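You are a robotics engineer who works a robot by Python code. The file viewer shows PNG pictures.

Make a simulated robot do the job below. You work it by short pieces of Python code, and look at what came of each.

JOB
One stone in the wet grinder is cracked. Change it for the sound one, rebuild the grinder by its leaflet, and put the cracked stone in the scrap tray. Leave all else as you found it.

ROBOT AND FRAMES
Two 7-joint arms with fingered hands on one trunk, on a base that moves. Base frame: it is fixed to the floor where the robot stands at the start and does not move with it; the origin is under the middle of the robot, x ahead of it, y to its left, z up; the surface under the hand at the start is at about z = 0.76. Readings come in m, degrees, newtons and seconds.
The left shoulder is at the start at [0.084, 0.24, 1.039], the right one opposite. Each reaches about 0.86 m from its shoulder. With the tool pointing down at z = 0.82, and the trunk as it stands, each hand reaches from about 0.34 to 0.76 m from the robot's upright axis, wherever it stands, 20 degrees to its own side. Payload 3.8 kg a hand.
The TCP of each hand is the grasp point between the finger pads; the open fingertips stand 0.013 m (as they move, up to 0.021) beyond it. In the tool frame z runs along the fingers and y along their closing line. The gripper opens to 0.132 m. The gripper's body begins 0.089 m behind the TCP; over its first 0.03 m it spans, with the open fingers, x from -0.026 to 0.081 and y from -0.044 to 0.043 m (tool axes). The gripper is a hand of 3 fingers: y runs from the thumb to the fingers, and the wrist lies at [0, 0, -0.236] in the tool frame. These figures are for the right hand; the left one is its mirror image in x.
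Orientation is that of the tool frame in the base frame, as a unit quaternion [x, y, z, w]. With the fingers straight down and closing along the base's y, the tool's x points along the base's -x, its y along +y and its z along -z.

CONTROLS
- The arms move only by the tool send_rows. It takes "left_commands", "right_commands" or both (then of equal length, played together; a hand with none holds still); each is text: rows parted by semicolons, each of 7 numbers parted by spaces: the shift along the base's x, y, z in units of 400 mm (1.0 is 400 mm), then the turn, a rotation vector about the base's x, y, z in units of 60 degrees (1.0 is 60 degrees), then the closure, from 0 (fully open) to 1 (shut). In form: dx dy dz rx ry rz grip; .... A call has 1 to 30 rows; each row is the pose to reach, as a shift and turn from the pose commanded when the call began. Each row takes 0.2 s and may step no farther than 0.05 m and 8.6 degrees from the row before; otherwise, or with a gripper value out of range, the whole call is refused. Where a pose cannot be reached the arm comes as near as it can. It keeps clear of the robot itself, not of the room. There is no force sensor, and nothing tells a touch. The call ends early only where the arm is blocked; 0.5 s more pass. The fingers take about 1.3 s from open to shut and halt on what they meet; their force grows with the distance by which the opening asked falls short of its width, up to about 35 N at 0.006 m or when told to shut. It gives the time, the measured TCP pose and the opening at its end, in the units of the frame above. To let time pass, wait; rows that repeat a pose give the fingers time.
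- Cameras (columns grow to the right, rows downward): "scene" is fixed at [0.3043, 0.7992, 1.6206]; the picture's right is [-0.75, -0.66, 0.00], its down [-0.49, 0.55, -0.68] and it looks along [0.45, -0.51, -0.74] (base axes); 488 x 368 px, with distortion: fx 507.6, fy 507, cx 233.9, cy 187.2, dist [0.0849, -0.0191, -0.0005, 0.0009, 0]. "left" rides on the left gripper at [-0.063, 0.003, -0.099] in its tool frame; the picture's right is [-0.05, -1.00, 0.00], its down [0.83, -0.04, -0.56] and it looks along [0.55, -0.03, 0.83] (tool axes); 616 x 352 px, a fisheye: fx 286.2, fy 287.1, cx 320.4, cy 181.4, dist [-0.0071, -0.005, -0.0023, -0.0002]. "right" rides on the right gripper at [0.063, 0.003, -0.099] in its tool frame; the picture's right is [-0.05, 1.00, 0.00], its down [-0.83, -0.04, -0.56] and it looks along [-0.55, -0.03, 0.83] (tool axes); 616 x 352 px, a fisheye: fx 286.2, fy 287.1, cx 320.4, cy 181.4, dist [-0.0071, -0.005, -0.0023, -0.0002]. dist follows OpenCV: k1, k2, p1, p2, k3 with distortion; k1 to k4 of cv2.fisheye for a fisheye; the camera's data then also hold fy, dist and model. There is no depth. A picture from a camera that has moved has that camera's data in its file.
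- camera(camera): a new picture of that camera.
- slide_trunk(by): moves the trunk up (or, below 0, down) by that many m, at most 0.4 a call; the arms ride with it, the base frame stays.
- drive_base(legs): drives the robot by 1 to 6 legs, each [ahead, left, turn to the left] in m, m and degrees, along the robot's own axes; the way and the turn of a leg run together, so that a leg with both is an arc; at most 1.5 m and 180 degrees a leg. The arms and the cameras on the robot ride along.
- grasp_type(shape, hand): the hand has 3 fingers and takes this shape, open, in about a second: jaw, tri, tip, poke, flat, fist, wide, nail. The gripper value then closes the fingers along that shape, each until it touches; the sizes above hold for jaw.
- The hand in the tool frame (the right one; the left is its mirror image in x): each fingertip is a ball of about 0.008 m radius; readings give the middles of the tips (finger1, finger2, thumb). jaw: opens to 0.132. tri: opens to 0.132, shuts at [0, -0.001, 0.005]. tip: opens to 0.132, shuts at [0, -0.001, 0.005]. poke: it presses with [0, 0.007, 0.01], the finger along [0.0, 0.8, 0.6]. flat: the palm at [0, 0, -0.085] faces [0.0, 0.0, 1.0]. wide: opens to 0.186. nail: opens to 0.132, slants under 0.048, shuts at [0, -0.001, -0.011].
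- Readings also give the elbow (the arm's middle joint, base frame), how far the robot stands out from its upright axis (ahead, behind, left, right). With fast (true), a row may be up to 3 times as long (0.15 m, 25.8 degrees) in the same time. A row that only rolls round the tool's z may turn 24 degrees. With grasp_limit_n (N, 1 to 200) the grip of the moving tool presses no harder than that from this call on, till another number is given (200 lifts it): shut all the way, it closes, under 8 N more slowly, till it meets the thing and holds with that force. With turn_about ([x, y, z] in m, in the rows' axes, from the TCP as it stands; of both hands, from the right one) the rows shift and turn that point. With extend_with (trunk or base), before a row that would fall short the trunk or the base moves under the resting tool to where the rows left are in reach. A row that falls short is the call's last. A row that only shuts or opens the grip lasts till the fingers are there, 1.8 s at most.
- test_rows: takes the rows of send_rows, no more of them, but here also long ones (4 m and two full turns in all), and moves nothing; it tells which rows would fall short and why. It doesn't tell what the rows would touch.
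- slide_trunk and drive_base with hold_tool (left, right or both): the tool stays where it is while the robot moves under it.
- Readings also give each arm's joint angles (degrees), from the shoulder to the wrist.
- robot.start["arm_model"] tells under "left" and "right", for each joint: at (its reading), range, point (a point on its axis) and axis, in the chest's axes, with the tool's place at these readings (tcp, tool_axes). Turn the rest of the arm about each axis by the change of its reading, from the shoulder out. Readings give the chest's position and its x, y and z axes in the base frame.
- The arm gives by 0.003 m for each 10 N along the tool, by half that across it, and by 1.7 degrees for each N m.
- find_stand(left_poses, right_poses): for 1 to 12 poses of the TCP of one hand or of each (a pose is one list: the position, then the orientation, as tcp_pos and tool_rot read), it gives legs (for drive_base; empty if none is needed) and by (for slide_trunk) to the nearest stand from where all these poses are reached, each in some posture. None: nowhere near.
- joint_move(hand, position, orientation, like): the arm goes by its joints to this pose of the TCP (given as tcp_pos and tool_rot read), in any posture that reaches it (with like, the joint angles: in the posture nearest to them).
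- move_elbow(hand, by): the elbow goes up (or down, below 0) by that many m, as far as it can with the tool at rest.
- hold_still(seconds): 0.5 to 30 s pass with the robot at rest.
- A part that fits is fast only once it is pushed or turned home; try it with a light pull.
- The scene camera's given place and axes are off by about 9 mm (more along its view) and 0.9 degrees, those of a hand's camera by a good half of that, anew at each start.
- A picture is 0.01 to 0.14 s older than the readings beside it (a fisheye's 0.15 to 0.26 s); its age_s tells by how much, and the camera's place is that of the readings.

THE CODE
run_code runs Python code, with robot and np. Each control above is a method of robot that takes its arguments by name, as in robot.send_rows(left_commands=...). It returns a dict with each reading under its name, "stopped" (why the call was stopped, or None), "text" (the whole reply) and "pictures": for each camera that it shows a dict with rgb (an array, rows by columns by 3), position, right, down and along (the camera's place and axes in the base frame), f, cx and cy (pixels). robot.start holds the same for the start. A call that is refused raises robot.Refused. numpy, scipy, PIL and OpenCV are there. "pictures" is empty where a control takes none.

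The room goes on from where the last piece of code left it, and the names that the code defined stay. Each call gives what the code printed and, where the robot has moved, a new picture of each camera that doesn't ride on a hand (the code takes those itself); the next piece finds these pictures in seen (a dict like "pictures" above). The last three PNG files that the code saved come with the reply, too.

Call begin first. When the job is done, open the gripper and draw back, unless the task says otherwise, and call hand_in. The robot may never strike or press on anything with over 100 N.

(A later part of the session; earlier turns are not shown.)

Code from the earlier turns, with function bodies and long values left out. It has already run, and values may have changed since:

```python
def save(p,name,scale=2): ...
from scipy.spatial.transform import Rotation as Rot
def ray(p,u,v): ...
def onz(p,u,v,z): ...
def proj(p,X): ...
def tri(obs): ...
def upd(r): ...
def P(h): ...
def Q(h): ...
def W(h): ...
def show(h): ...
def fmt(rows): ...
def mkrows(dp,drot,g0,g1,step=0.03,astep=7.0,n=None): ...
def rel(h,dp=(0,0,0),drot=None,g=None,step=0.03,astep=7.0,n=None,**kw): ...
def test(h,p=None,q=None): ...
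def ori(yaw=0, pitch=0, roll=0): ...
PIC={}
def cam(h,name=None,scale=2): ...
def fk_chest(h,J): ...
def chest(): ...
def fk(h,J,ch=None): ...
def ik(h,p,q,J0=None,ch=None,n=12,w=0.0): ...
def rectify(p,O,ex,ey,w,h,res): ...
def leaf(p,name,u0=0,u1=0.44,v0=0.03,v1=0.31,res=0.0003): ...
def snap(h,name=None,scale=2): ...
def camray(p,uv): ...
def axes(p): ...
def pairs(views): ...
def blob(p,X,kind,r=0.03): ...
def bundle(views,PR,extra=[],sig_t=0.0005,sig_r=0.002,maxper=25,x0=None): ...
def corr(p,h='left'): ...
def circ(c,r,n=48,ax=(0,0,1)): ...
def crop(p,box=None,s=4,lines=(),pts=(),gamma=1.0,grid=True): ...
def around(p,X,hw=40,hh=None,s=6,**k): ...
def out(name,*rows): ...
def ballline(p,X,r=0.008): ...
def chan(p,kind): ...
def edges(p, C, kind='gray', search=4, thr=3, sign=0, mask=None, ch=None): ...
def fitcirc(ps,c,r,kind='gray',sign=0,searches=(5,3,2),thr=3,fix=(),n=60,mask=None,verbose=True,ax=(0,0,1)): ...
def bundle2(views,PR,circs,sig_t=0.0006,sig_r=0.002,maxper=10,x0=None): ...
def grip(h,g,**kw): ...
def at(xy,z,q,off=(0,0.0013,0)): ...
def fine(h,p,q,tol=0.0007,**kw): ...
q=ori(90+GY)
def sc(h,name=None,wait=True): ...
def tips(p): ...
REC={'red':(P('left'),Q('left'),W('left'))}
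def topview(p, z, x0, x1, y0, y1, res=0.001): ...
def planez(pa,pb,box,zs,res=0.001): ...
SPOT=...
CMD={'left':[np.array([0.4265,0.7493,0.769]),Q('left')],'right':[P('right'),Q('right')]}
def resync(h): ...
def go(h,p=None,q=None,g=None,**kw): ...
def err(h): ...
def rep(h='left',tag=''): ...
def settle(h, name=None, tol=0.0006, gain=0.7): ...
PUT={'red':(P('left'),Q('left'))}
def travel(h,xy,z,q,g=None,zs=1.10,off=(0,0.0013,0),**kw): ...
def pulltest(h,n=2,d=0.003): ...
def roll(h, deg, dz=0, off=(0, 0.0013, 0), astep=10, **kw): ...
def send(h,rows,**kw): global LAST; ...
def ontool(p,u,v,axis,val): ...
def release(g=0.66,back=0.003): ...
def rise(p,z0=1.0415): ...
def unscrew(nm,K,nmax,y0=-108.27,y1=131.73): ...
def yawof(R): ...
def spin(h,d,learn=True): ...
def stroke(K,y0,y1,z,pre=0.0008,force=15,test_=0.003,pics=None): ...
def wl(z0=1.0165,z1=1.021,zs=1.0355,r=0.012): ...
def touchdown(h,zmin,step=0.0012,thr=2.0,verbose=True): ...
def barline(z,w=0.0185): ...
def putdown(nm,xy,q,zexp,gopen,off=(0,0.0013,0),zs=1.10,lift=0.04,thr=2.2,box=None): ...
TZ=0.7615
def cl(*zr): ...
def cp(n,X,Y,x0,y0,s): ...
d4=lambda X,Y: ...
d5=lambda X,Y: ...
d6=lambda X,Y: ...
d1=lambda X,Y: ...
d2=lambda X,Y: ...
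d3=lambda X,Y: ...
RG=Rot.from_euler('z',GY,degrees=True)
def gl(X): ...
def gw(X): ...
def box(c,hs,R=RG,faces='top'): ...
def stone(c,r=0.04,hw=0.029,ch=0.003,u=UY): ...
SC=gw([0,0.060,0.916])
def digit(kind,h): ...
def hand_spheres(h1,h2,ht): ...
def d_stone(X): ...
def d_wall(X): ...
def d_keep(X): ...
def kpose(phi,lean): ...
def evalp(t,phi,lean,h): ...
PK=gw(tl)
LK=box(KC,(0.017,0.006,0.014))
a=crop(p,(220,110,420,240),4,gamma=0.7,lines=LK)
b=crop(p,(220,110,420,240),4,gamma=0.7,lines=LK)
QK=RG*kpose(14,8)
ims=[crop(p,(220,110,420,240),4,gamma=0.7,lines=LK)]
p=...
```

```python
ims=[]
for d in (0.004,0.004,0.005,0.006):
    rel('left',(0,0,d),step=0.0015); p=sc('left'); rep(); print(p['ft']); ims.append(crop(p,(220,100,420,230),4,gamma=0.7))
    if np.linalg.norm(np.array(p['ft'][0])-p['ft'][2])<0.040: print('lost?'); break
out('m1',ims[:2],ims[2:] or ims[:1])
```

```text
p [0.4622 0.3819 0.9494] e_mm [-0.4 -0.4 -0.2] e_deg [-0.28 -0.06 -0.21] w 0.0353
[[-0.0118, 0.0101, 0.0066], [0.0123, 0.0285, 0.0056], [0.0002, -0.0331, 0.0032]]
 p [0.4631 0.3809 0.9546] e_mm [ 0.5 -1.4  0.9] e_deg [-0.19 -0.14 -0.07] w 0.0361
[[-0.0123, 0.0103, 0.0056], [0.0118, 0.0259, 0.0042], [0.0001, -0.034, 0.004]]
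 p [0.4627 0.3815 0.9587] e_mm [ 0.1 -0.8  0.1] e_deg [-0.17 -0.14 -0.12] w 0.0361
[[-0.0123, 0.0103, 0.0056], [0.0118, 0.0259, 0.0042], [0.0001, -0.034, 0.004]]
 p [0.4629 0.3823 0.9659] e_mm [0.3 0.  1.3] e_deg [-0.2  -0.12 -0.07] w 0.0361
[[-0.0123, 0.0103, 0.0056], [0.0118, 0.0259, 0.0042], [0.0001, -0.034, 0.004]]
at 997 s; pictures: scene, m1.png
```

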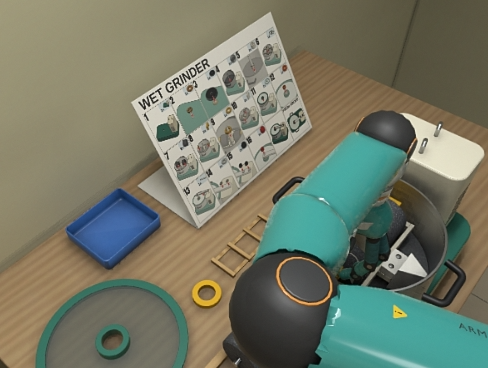

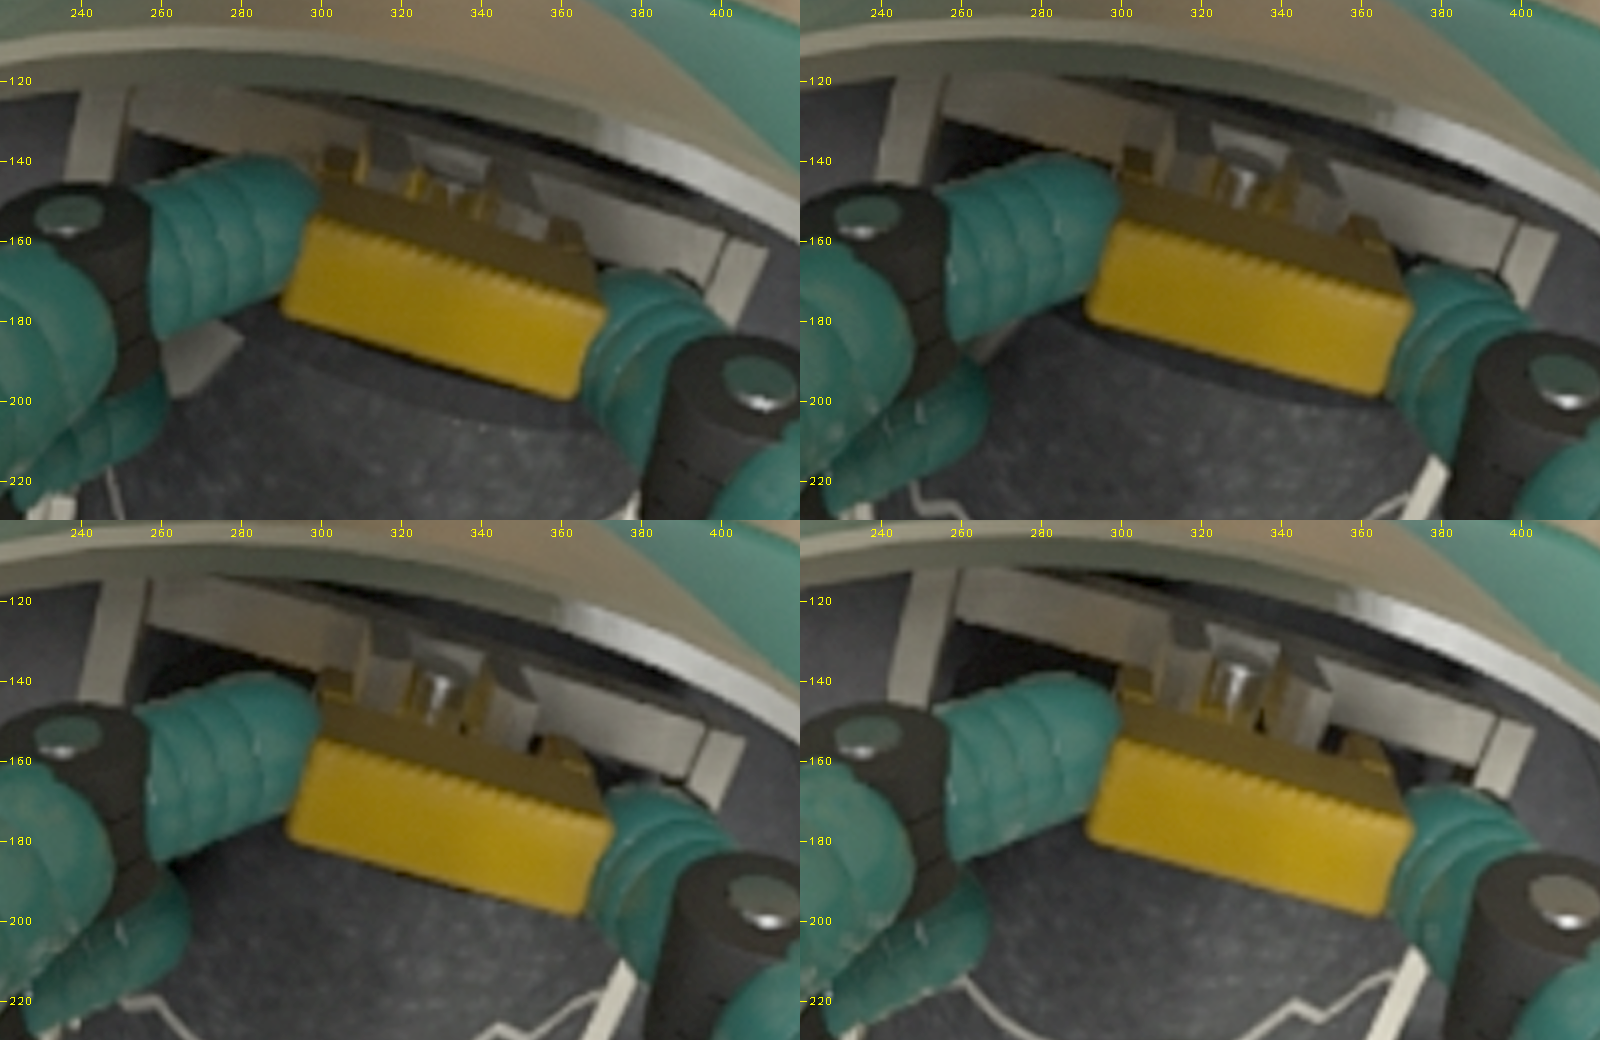

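```python
rel('left',(0,0,0.03),step=0.005); rel('left',(0,0,0.045),step=0.01); p=sc('left','kp5'); rep(); print(p['ft'])
out('m1',crop(p,(220,60,420,230),6,gamma=0.7))
go('left',(0.50,0.60,1.04),step=0.02)
QKP=Rot.from_euler('z',-90,degrees=True)*QK
go('left',(0.51,0.69,1.02),QKP,astep=5); go('left',(0.51,0.69,0.86),step=0.015); p=sc('left','kp6'); rep(); show('left'); print(p['ft'])
out('m2',crop(p,s=2,gamma=0.8))
```

```text
p [0.4614 0.382  1.0401] e_mm [-1.2 -0.2  0.4] e_deg [-0.18 -0.18 -0.08] w 0.0361
[[-0.0123, 0.0103, 0.0056], [0.0118, 0.0259, 0.0042], [0.0001, -0.034, 0.004]]
 p [0.5094 0.6897 0.8614] e_mm [-0.6 -0.3  1.4] e_deg [ 0.01 -0.15 -0.03] w 0.0357
left t=1010.8 p=[0.5094 0.6897 0.8614] x=[-0.953 -0.27  -0.138] y=[-0.268  0.963 -0.034] z=[ 0.142  0.004 -0.99 ] w=0.0357 J=[79.8, 93.5, -91.4, 105.2, -89.8, 55.1, -43.9] elb=[0.2297, 0.7837, 1.2338] stop=None
[[-0.0122, 0.0107, 0.0064], [0.0118, 0.0259, 0.0042], [0.0001, -0.034, 0.004]]
at 1011 s; pictures: scene, m1.png, m2.png
```

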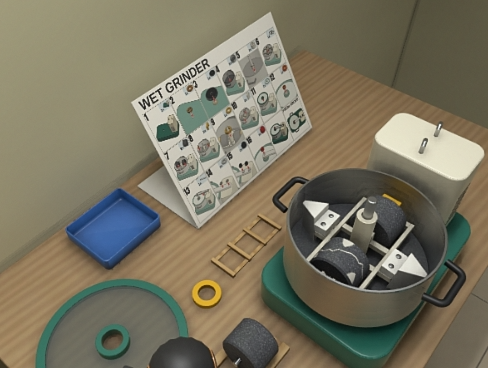

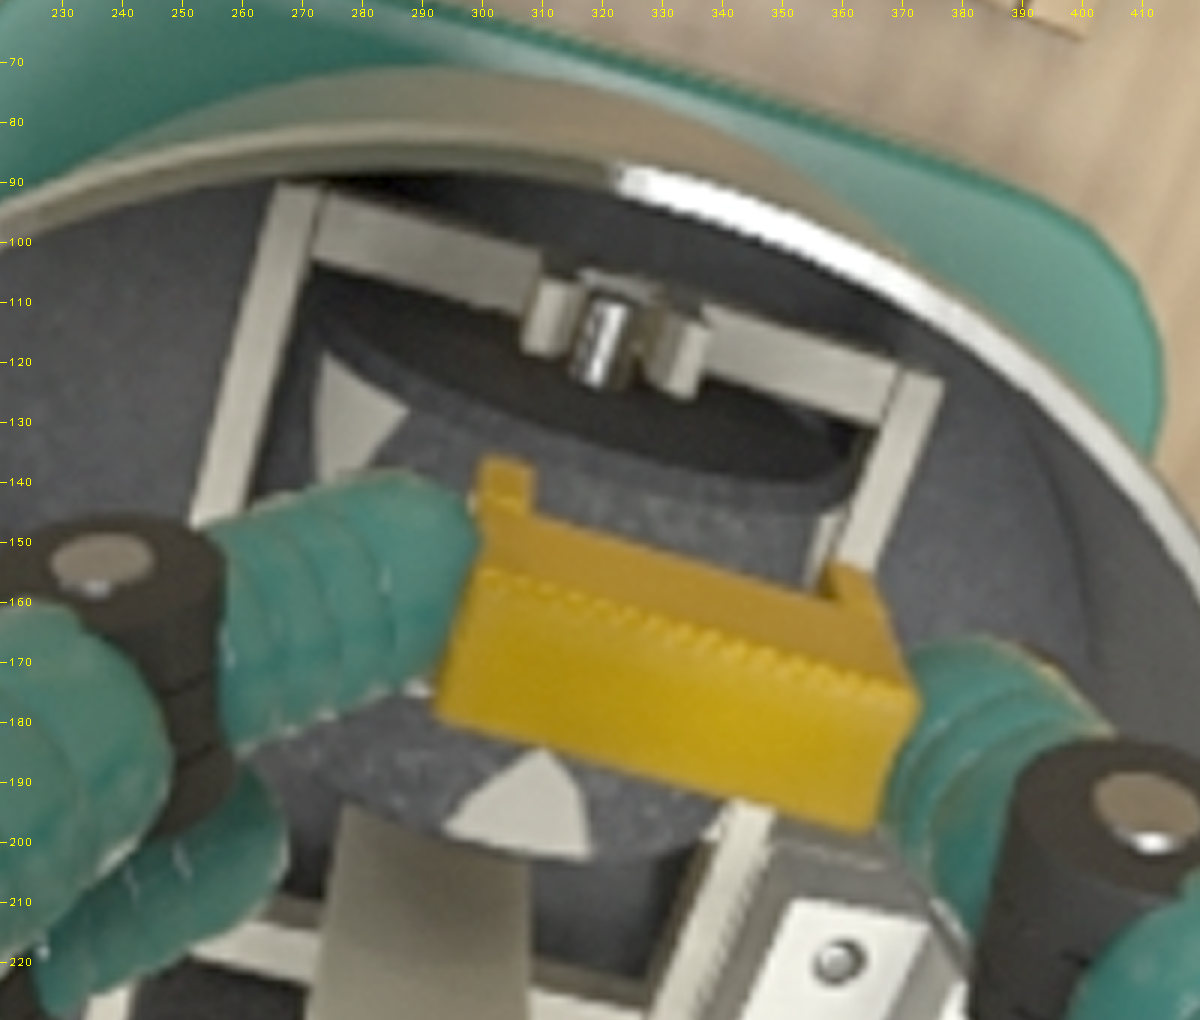

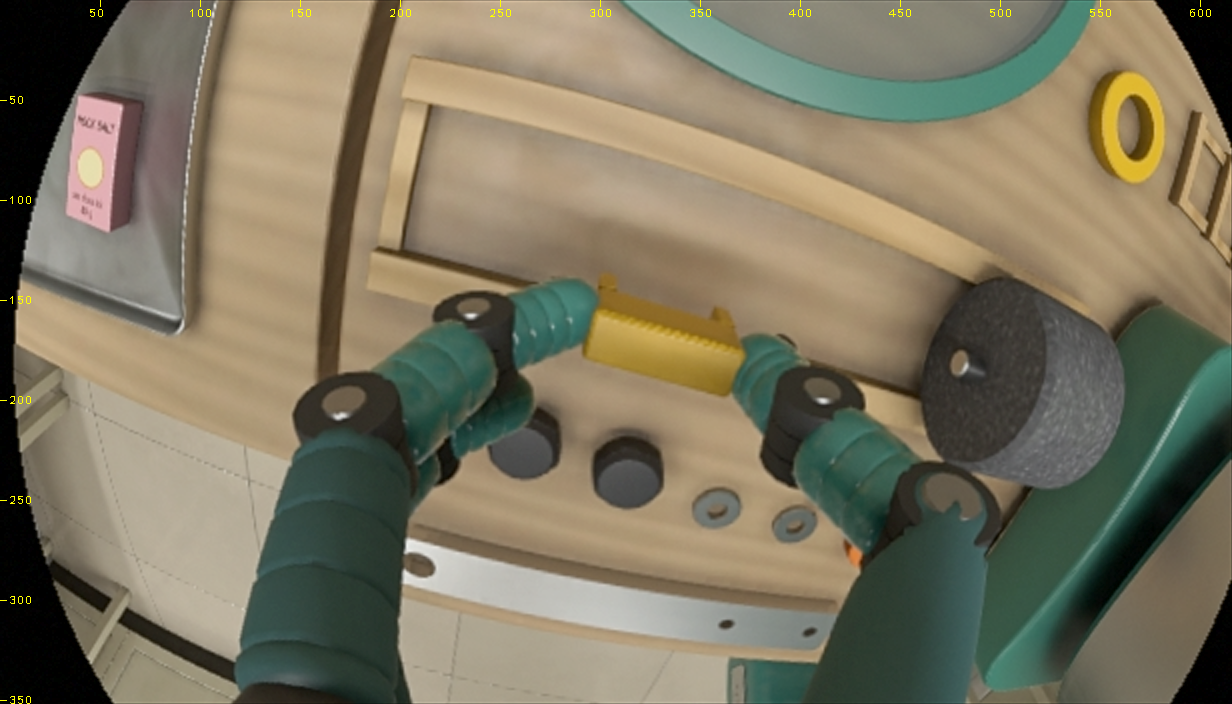

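```python
out('m1',[crop(PIC['kp6'],(170,100,250,170),8,gamma=0.8),crop(PIC['redput'],(400,110,480,180),8,gamma=0.8)])
p=PIC['kp6']; T=tips(p); print([t-p['tcp'] for t in T])
```

```text
[array([ 0.0097,  0.0136, -0.005 ]), array([-0.0176,  0.0218, -0.0067]), array([ 0.0096, -0.0327, -0.0028])]
at 1011 s; pictures: m1.png
```

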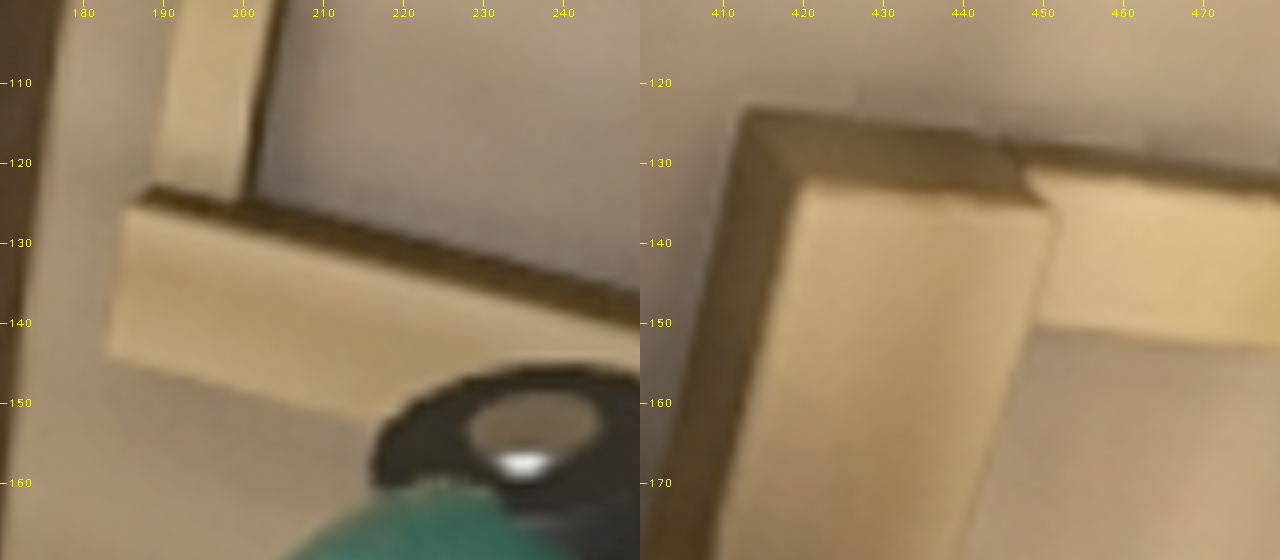

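```python
a,b=PIC['kp6'],PIC['redput']
print('outer top',tri([(a,182.5,144.3),(b,419.5,132.3)])); print('inner top',tri([(a,185.7,125),(b,451.8,135.3)]))
print('bottom outer',onz(b,413,122.8,TZ),'bottom inner',onz(a,188.5,122.7,TZ))
for u,v in [(249,141),(450,200)]: print(onz(a,u,v,0.773))
print('back rail',onz(a,201.5,49,0.773),onz(a,206,28.5,0.773),onz(a,480,138,0.773))
```

```text
outer top (array([0.4723, 0.7786, 0.7732]), array([0.0005, 0.0005]))
inner top (array([0.4881, 0.779 , 0.7725]), array([0.0007, 0.0007]))
bottom outer [0.4734 0.7786 0.7615] bottom inner [0.4861 0.7802 0.7615]
[0.4894 0.727  0.773 ]
[0.4922 0.5499 0.773 ]
back rail [0.5458 0.7788 0.773 ] [0.5608 0.7798 0.773 ] [0.5532 0.5515 0.773 ]
at 1011 s; pictures: none, as the robot has not moved
```

```python
KT=np.array([0.515,0.675]); tp=np.array([KT[0]-0.0097,KT[1]+0.0095])
go('left',[*tp,0.815],step=0.012); settle('left',gain=0.6)
go('left',[*tp,0.792],step=0.006); p=sc('left'); a=crop(p,(220,100,420,240),4,gamma=0.8)
e=touchdown('left',0.781,step=0.001,thr=2.2); p=sc('left','kp_put0'); b=crop(p,(220,100,420,240),4,gamma=0.8); print(p['ft'])
out('m1',[a,b])
```

```text
touch [(0.7915, 0.5), (0.7903, 0.3), (0.7902, 1.2), (0.7889, 0.9), (0.7871, 0.1), (0.7865, 0.5), (0.7863, 1.3), (0.7855, 1.5), (0.7855, 2.5)]
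[[-0.0117, 0.0109, 0.006], [0.0117, 0.0182, 0.0024], [-0.0002, -0.0317, 0.0036]]
at 1025 s; pictures: scene, m1.png
```

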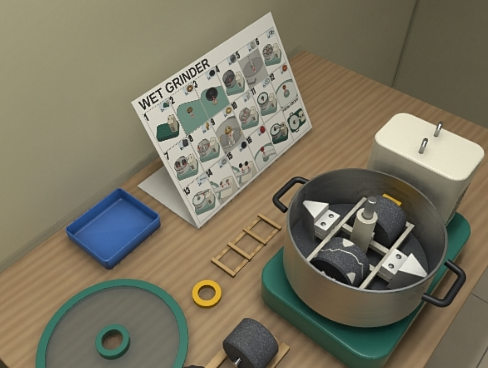

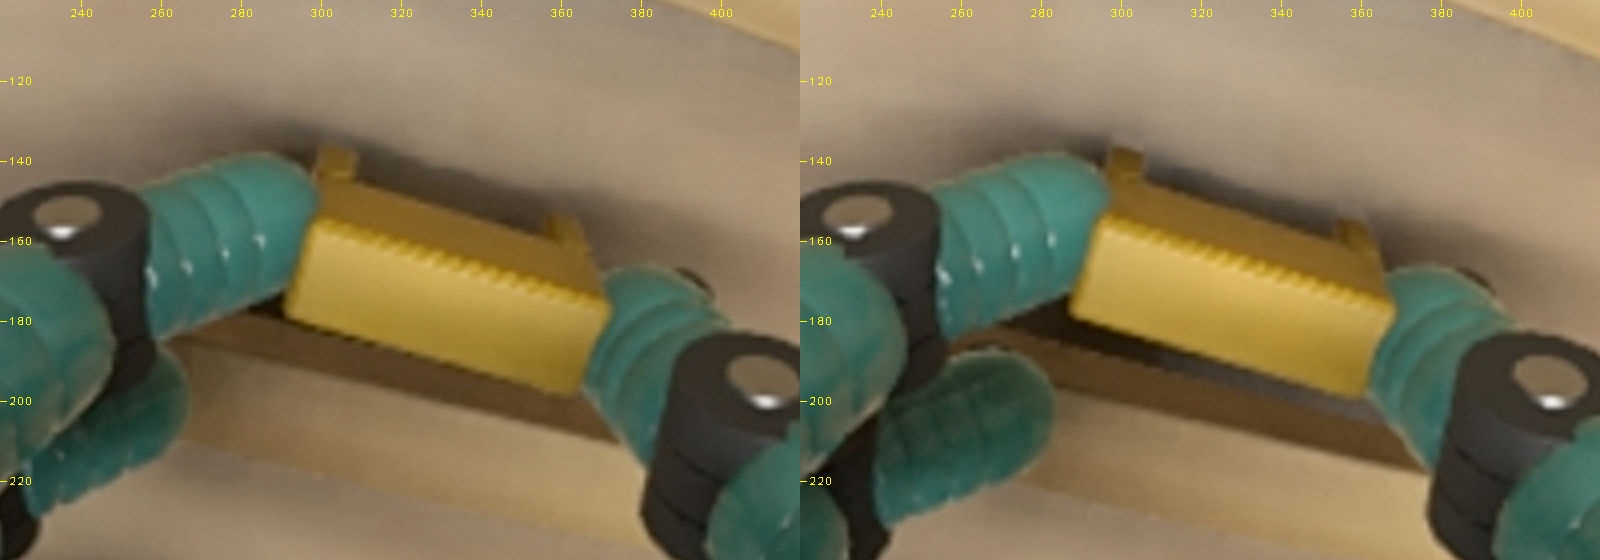

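```python
rel('left',(0,0,0.0018)); p=sc('left'); PUT['keep']=(P('left'),Q('left')); rep()
grip('left',0.5); p=sc('left','kp_put1'); a=crop(p,(200,100,420,240),4,gamma=0.8); print(p['ft'])
rel('left',(0,0,0.05),step=0.008); p=sc('left','kp_put2'); b=crop(p,(200,70,420,210),4,gamma=0.8)
out('m1',a,b)
```

```text
p [0.5054 0.6849 0.7862] e_mm [0.1 0.4 1.4] e_deg [ 0.06 -0.06  0.06] w 0.0322
[[-0.0122, 0.041, 0.0062], [0.0125, 0.0475, 0.0063], [0.0, -0.0416, 0.0039]]
at 1031 s; pictures: scene, m1.png
```

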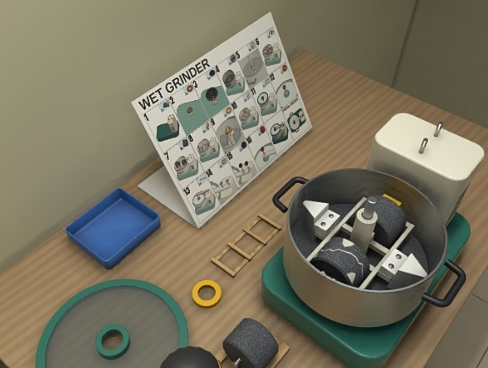

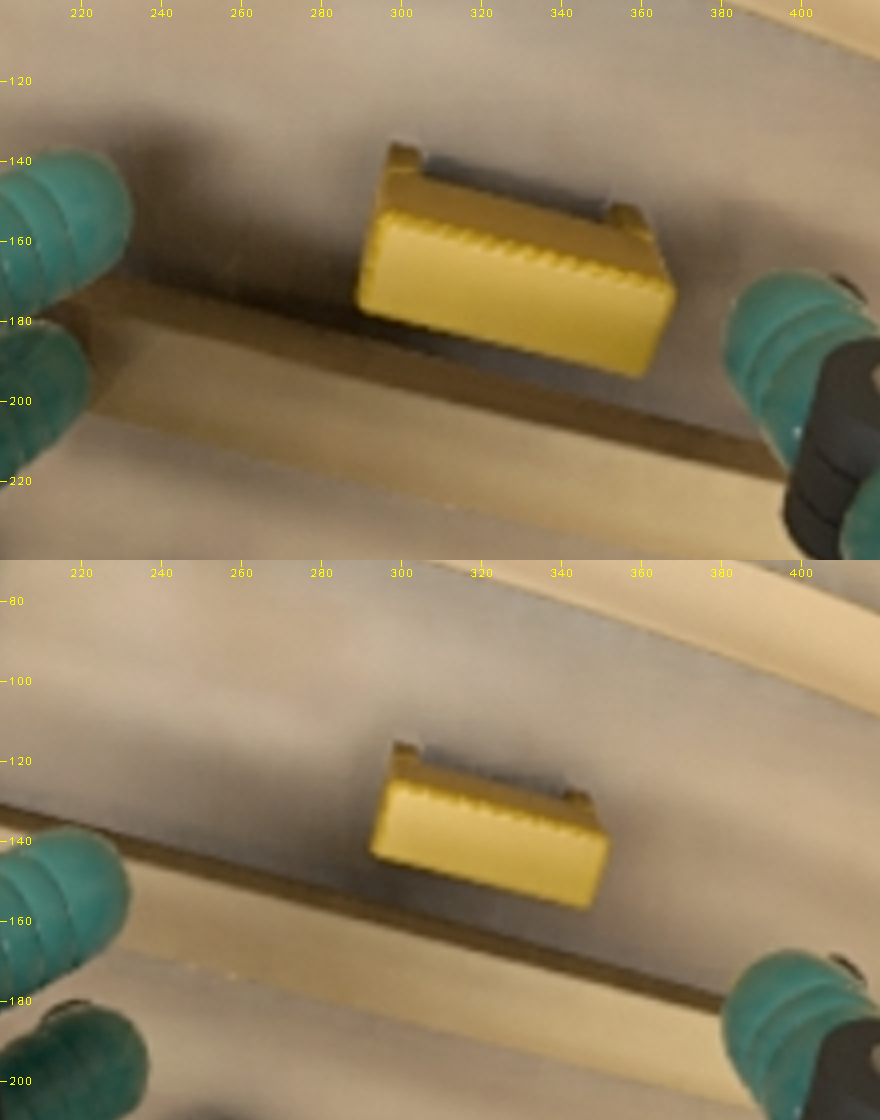

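```python
go('left',(0.51,0.68,1.03),step=0.025); go('left',(0.48,0.45,1.05),q,g=0.27,astep=8)
SOFF=(0,-0.0003,0)
go('left',at(SC[:2],1.05,q,SOFF),q); settle('left',gain=0.7); go('left',at(SC[:2],0.985,q,SOFF),q,step=0.015); p=settle('left','s0',gain=0.6); rep(); print(p['ft'])
def frame(): return box(gw([0,0,0.9085]),(0.0505,0.1015,0))+box(gw([0,0.060,0.9085]),(0.044,0.032,0))
out('m1',crop(p,(170,20,450,260),5,gamma=0.7,lines=frame()+stone(SC)[1:3]))
```

```text
p [0.4726 0.3527 0.9851] e_mm [-0.8 -0.7  0.1] e_deg [ 0.04  0.09 -0.1 ] w 0.0945
[[-0.0116, 0.0558, 0.0048], [0.0122, 0.0559, 0.0054], [-0.0004, -0.0577, 0.0039]]
at 1040 s; pictures: scene, m1.png
```

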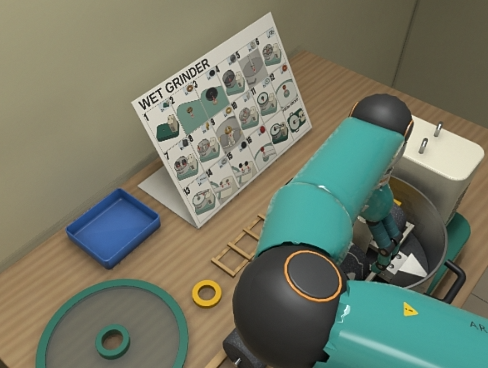

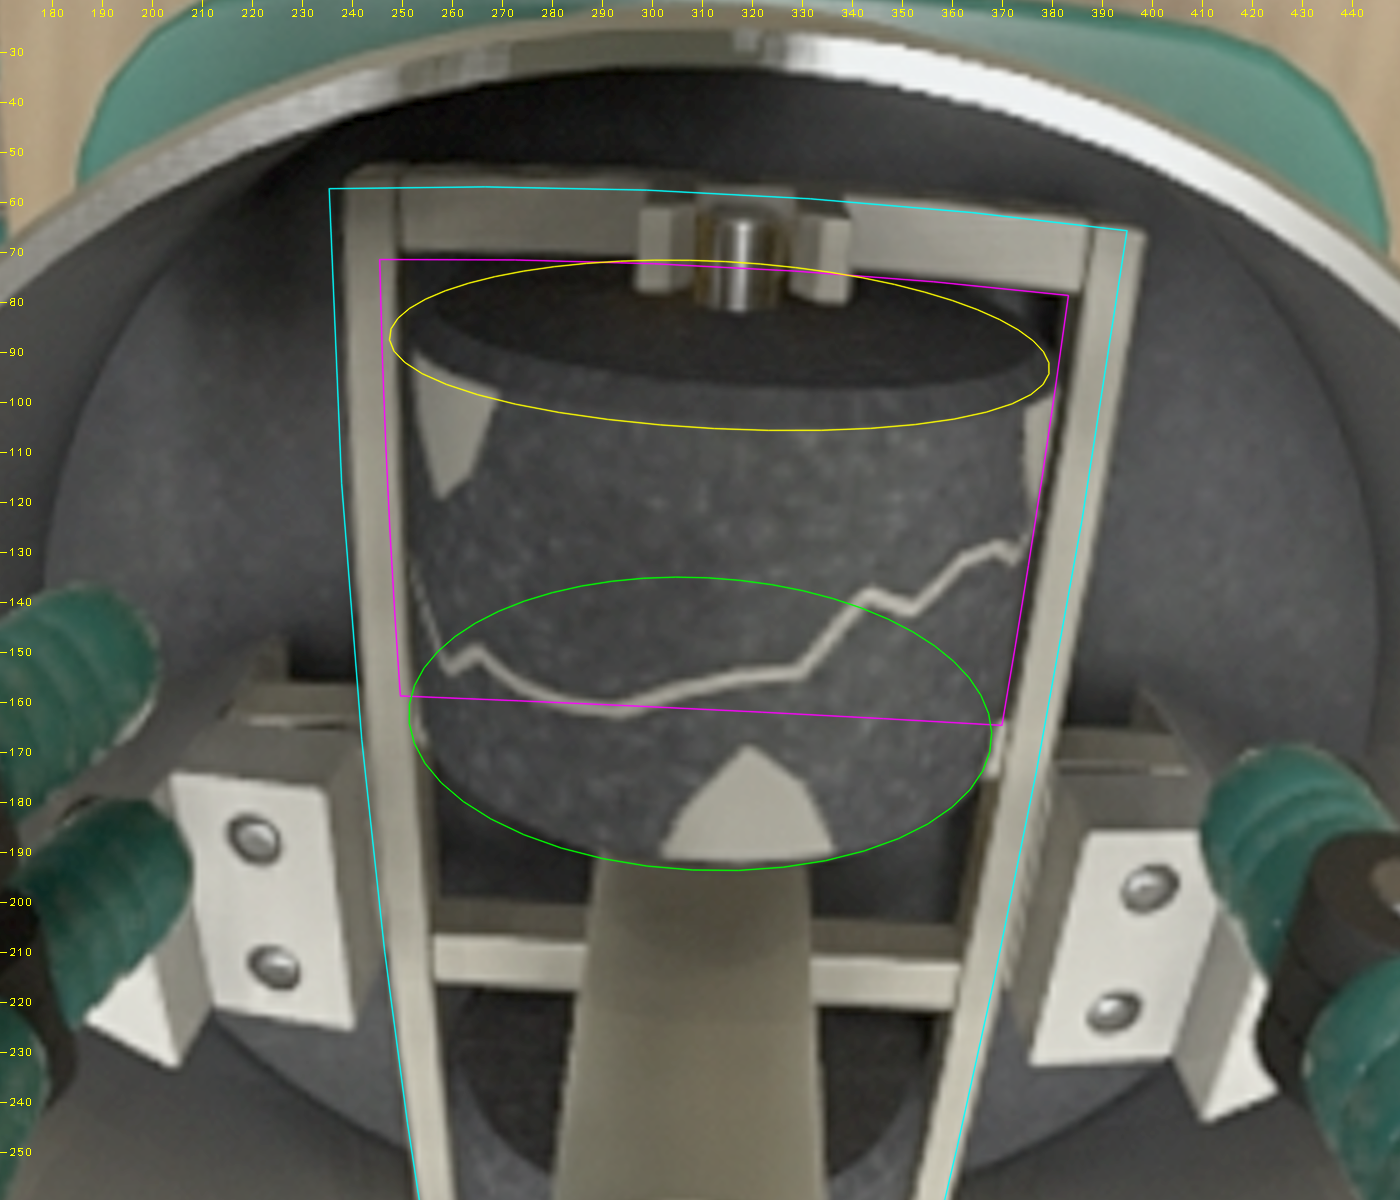

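```python
rel('left',(0.0022,0.0012,0)); c=CMD['left'][0].copy()
go('left',[c[0],c[1],0.94],step=0.008); go('left',[c[0],c[1],0.9228],step=0.005); p=sc('left','s1'); rep(); a=crop(p,(130,20,490,300),2,gamma=0.7)
assert err('left')[0][2]<3
grip('left',1.0,grasp_limit_n=35); p=sc('left','s2'); rep(); print(p['ft'],[gl(t).round(4) for t in tips(p)]); REC['stone']=(P('left'),Q('left'),W('left'))
ims=[a,crop(p,(130,20,490,300),2,gamma=0.7)]
for d in (0.005,0.006):
    rel('left',(0,0,d),step=0.002); p=sc('left'); rep(); ims.append(crop(p,(130,20,490,300),2,gamma=0.7))
out('m1',ims[:2],ims[2:])
```

```text
p [0.4765 0.3536 0.9229] e_mm [ 0.9 -1.1  0.1] e_deg [0.07 0.11 0.01] w 0.0945
 p [0.4761 0.3536 0.9233] e_mm [ 0.5 -1.1  0.5] e_deg [0.07 0.11 0.01] w 0.0716
[[-0.0118, 0.0436, 0.0054], [0.0117, 0.0434, 0.0054], [0.0004, -0.0455, 0.0045]] [array([-0.0412,  0.0718,  0.918 ]), array([-0.041 ,  0.0483,  0.9179]), array([0.0479, 0.0596, 0.9187])]
 p [0.4759 0.3546 0.9257] e_mm [ 0.4 -0.1 -2.1] e_deg [0.08 0.08 0.01] w 0.0716
 p [0.4763 0.3547 0.935 ] e_mm [0.7 0.1 1.2] e_deg [0.09 0.16 0.08] w 0.0716
at 1050 s; pictures: scene, m1.png
```

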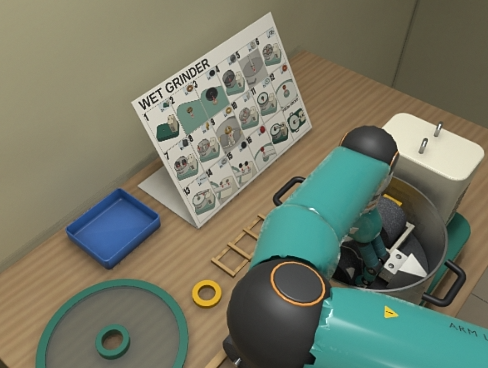

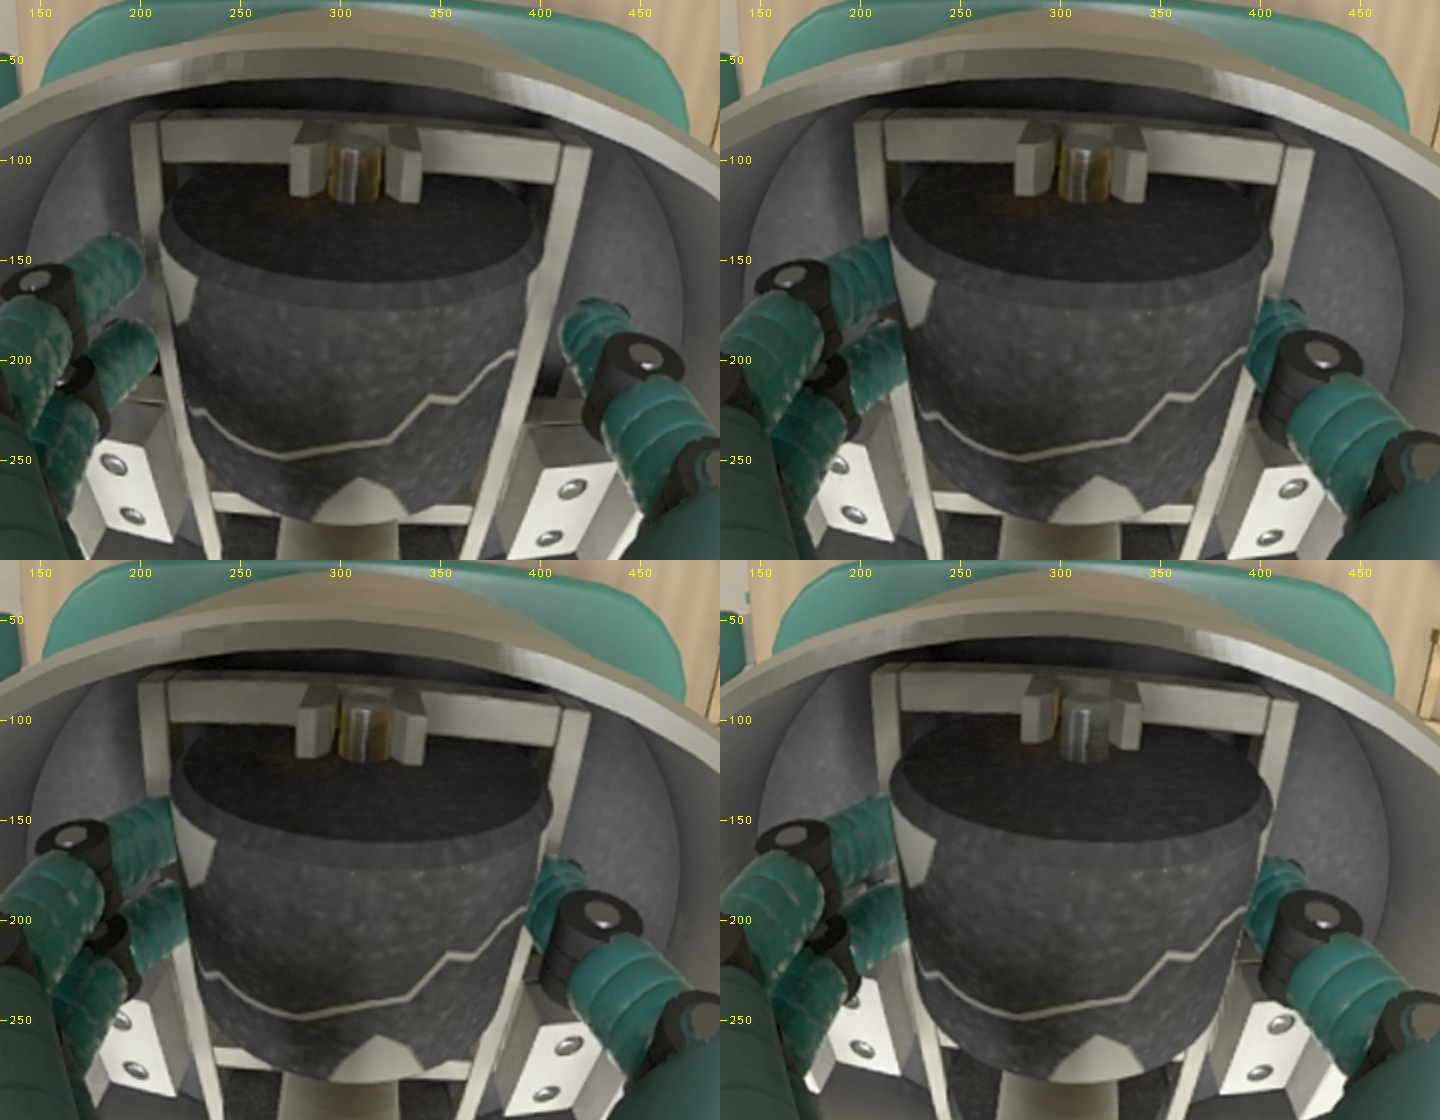

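```python
rel('left',(0,0,0.012),step=0.003); p=sc('left'); rep(); rel('left',(0,0.003,0.015),step=0.004); rel('left',(0,0,0.09),step=0.01); p=sc('left','s3'); rep(); print(p['ft'])
out('m1',crop(p,(130,0,490,300),3,gamma=0.7,lines=frame()))
go('left',(0.55,0.50,1.05),q,step=0.02); show('left')
A=PIC['t5']; 
for n,(X,Y) in dict(rimFL=(483,245),rimFR=(748,228),rimBL=(472,18),rimBR=(742,8),botFL=(468,287),floorBL=(478,80),floorBR=(700,68)).items():
    Xw=np.array([1.02-Y*0.0006,0.85-X*0.0006,0.7615]); uv=proj(A,Xw)[0]; print(n,Xw[:2],[onz(A,*uv,z)[:2].round(3) for z in (0.79,0.80)])
```

```text
p [0.4771 0.3537 0.9463] e_mm [ 1.5 -1.   0.5] e_deg [0.05 0.15 0.06] w 0.0716
 p [0.476  0.3566 1.0509] e_mm [ 0.4 -1.1  0.1] e_deg [0.04 0.15 0.04] w 0.0716
[[-0.0118, 0.0436, 0.0054], [0.0117, 0.0434, 0.0054], [0.0004, -0.0455, 0.0045]]
left t=1058.4 p=[0.5509 0.4989 1.0513] x=[ 0.028 -1.     0.001] y=[-1.    -0.028 -0.001] z=[ 0.001 -0.001 -1.   ] w=0.0715 J=[104.0, 72.0, -80.6, 98.3, -74.0, 89.8, 50.4] elb=[0.3339, 0.7041, 1.2832] stop=None
rimFL [0.873  0.5602] [array([0.85, 0.57]), array([0.842, 0.573])]
rimFR [0.8832 0.4012] [array([0.86 , 0.422]), array([0.852, 0.43 ])]
rimBL [1.0092 0.5668] [array([0.977, 0.576]), array([0.965, 0.579])]
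rimBR [1.0152 0.4048] [array([0.982, 0.426]), array([0.971, 0.433])]
botFL [0.8478 0.5692] [array([0.827, 0.578]), array([0.82 , 0.581])]
floorBL [0.972  0.5632] [array([0.942, 0.572]), array([0.932, 0.576])]
floorBR [0.9792 0.43  ] [array([0.949, 0.449]), array([0.938, 0.456])]
at 1058 s; pictures: scene, m1.png
```

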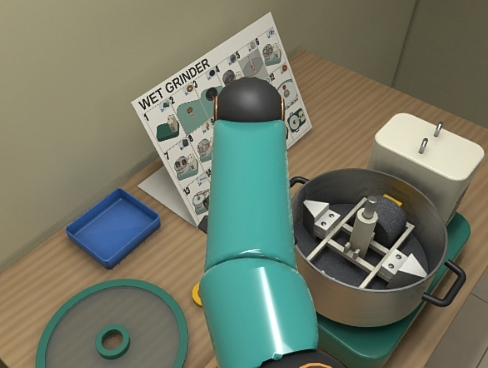

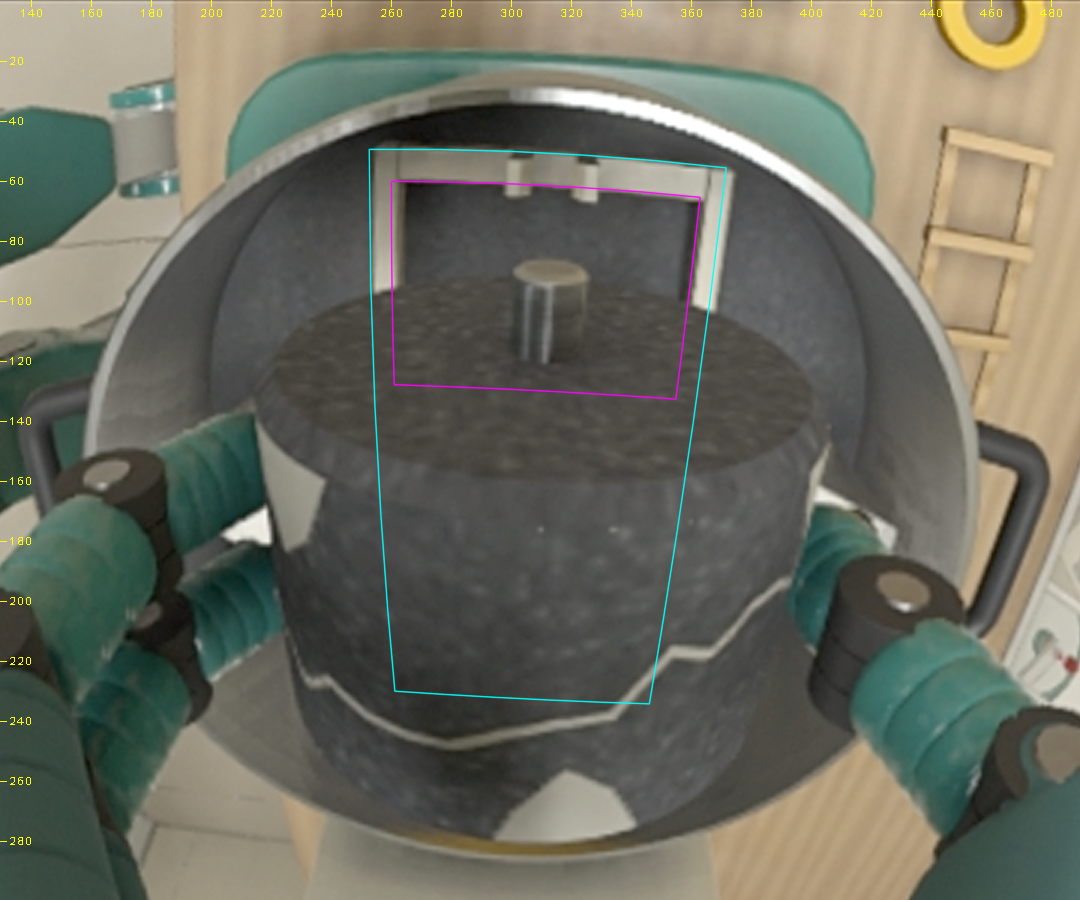

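```python
X,e=tri([(PIC['t2'],842/2,325/2),(PIC['kp6'],958/2,363/2),(PIC['t1'],779/2,222/2)]); print('stub end',X,e)
UR=Rot.from_euler('z',1.6,degrees=True).apply([0,1,0])
SP=X-UR*0.0415; print(SP)
out('m1',[around(PIC[k],SP,60,s=4,gamma=0.7,lines=stone(SP,u=UR)) for k in ('t1','t2','kp6')],[around(PIC[k],SP,60,s=4,gamma=0.7,lines=stone(SP,u=UR)) for k in ('d4','t5','d2')])
```

```text
stub end [0.524  0.5539 0.8005] [0.0002 0.0002 0.0002]
[0.5251 0.5124 0.8005]
at 1058 s; pictures: m1.png
```

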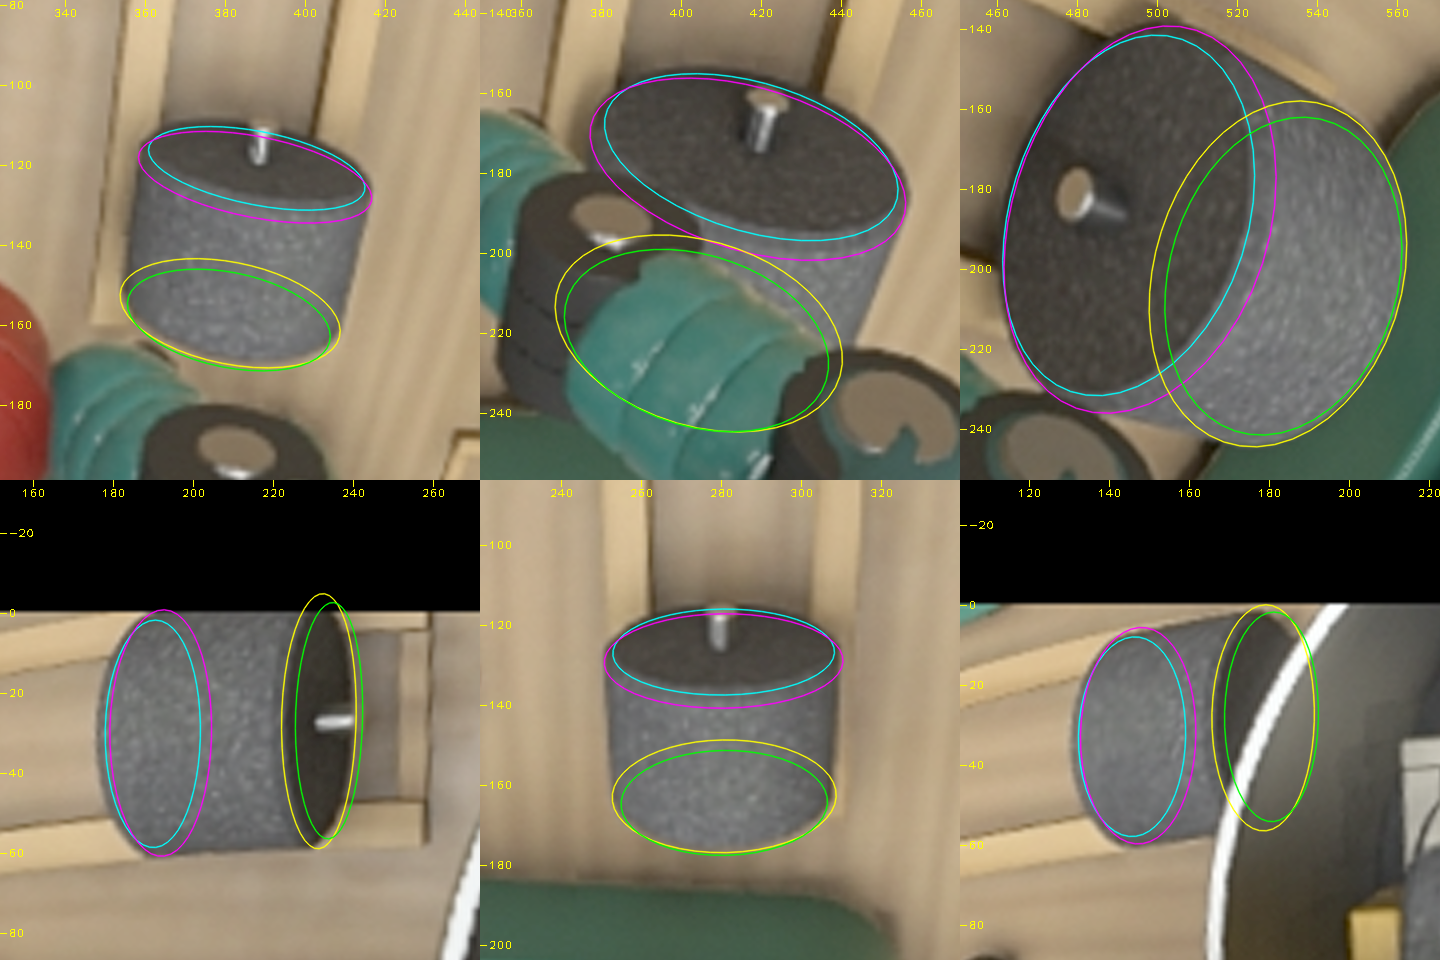

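```python
SP=np.array([0.5251,0.5138,0.8008]); SOFF=(0,-0.001,0)
SPOT['cracked']=(0.5225,0.606)
go('left',at(SPOT['cracked'],1.02,q,SOFF),q,step=0.02); go('left',at(SPOT['cracked'],0.90,q,SOFF),q,step=0.015); p=settle('left',gain=0.7); rep()
out('m2',crop(p,(130,0,490,352),3,gamma=0.7,lines=stone(np.array([*SPOT['cracked'],0.801]),u=UR)))
go('left',at(SPOT['cracked'],0.84,q,SOFF),q,step=0.008); p=sc('left'); rep()
go('left',at(SPOT['cracked'],0.813,q,SOFF),q,step=0.005)
e=touchdown('left',0.800,step=0.0015,thr=3.0); p=sc('left'); out('m1',crop(p,(130,0,490,352),3,gamma=0.7))
```

```text
p [0.5218 0.6049 0.9012] e_mm [ 0.3 -1.   1.2] e_deg [-0.09 -0.   -0.02] w 0.0715
 p [0.521  0.6044 0.8404] e_mm [-0.5 -1.6  0.4] e_deg [-0.12 -0.03 -0.01] w 0.0713
touch [(0.8119, 0.4), (0.8103, 0.3), (0.8102, 1.7), (0.8101, 3.1)]
at 1072 s; pictures: scene, m2.png, m1.png
```

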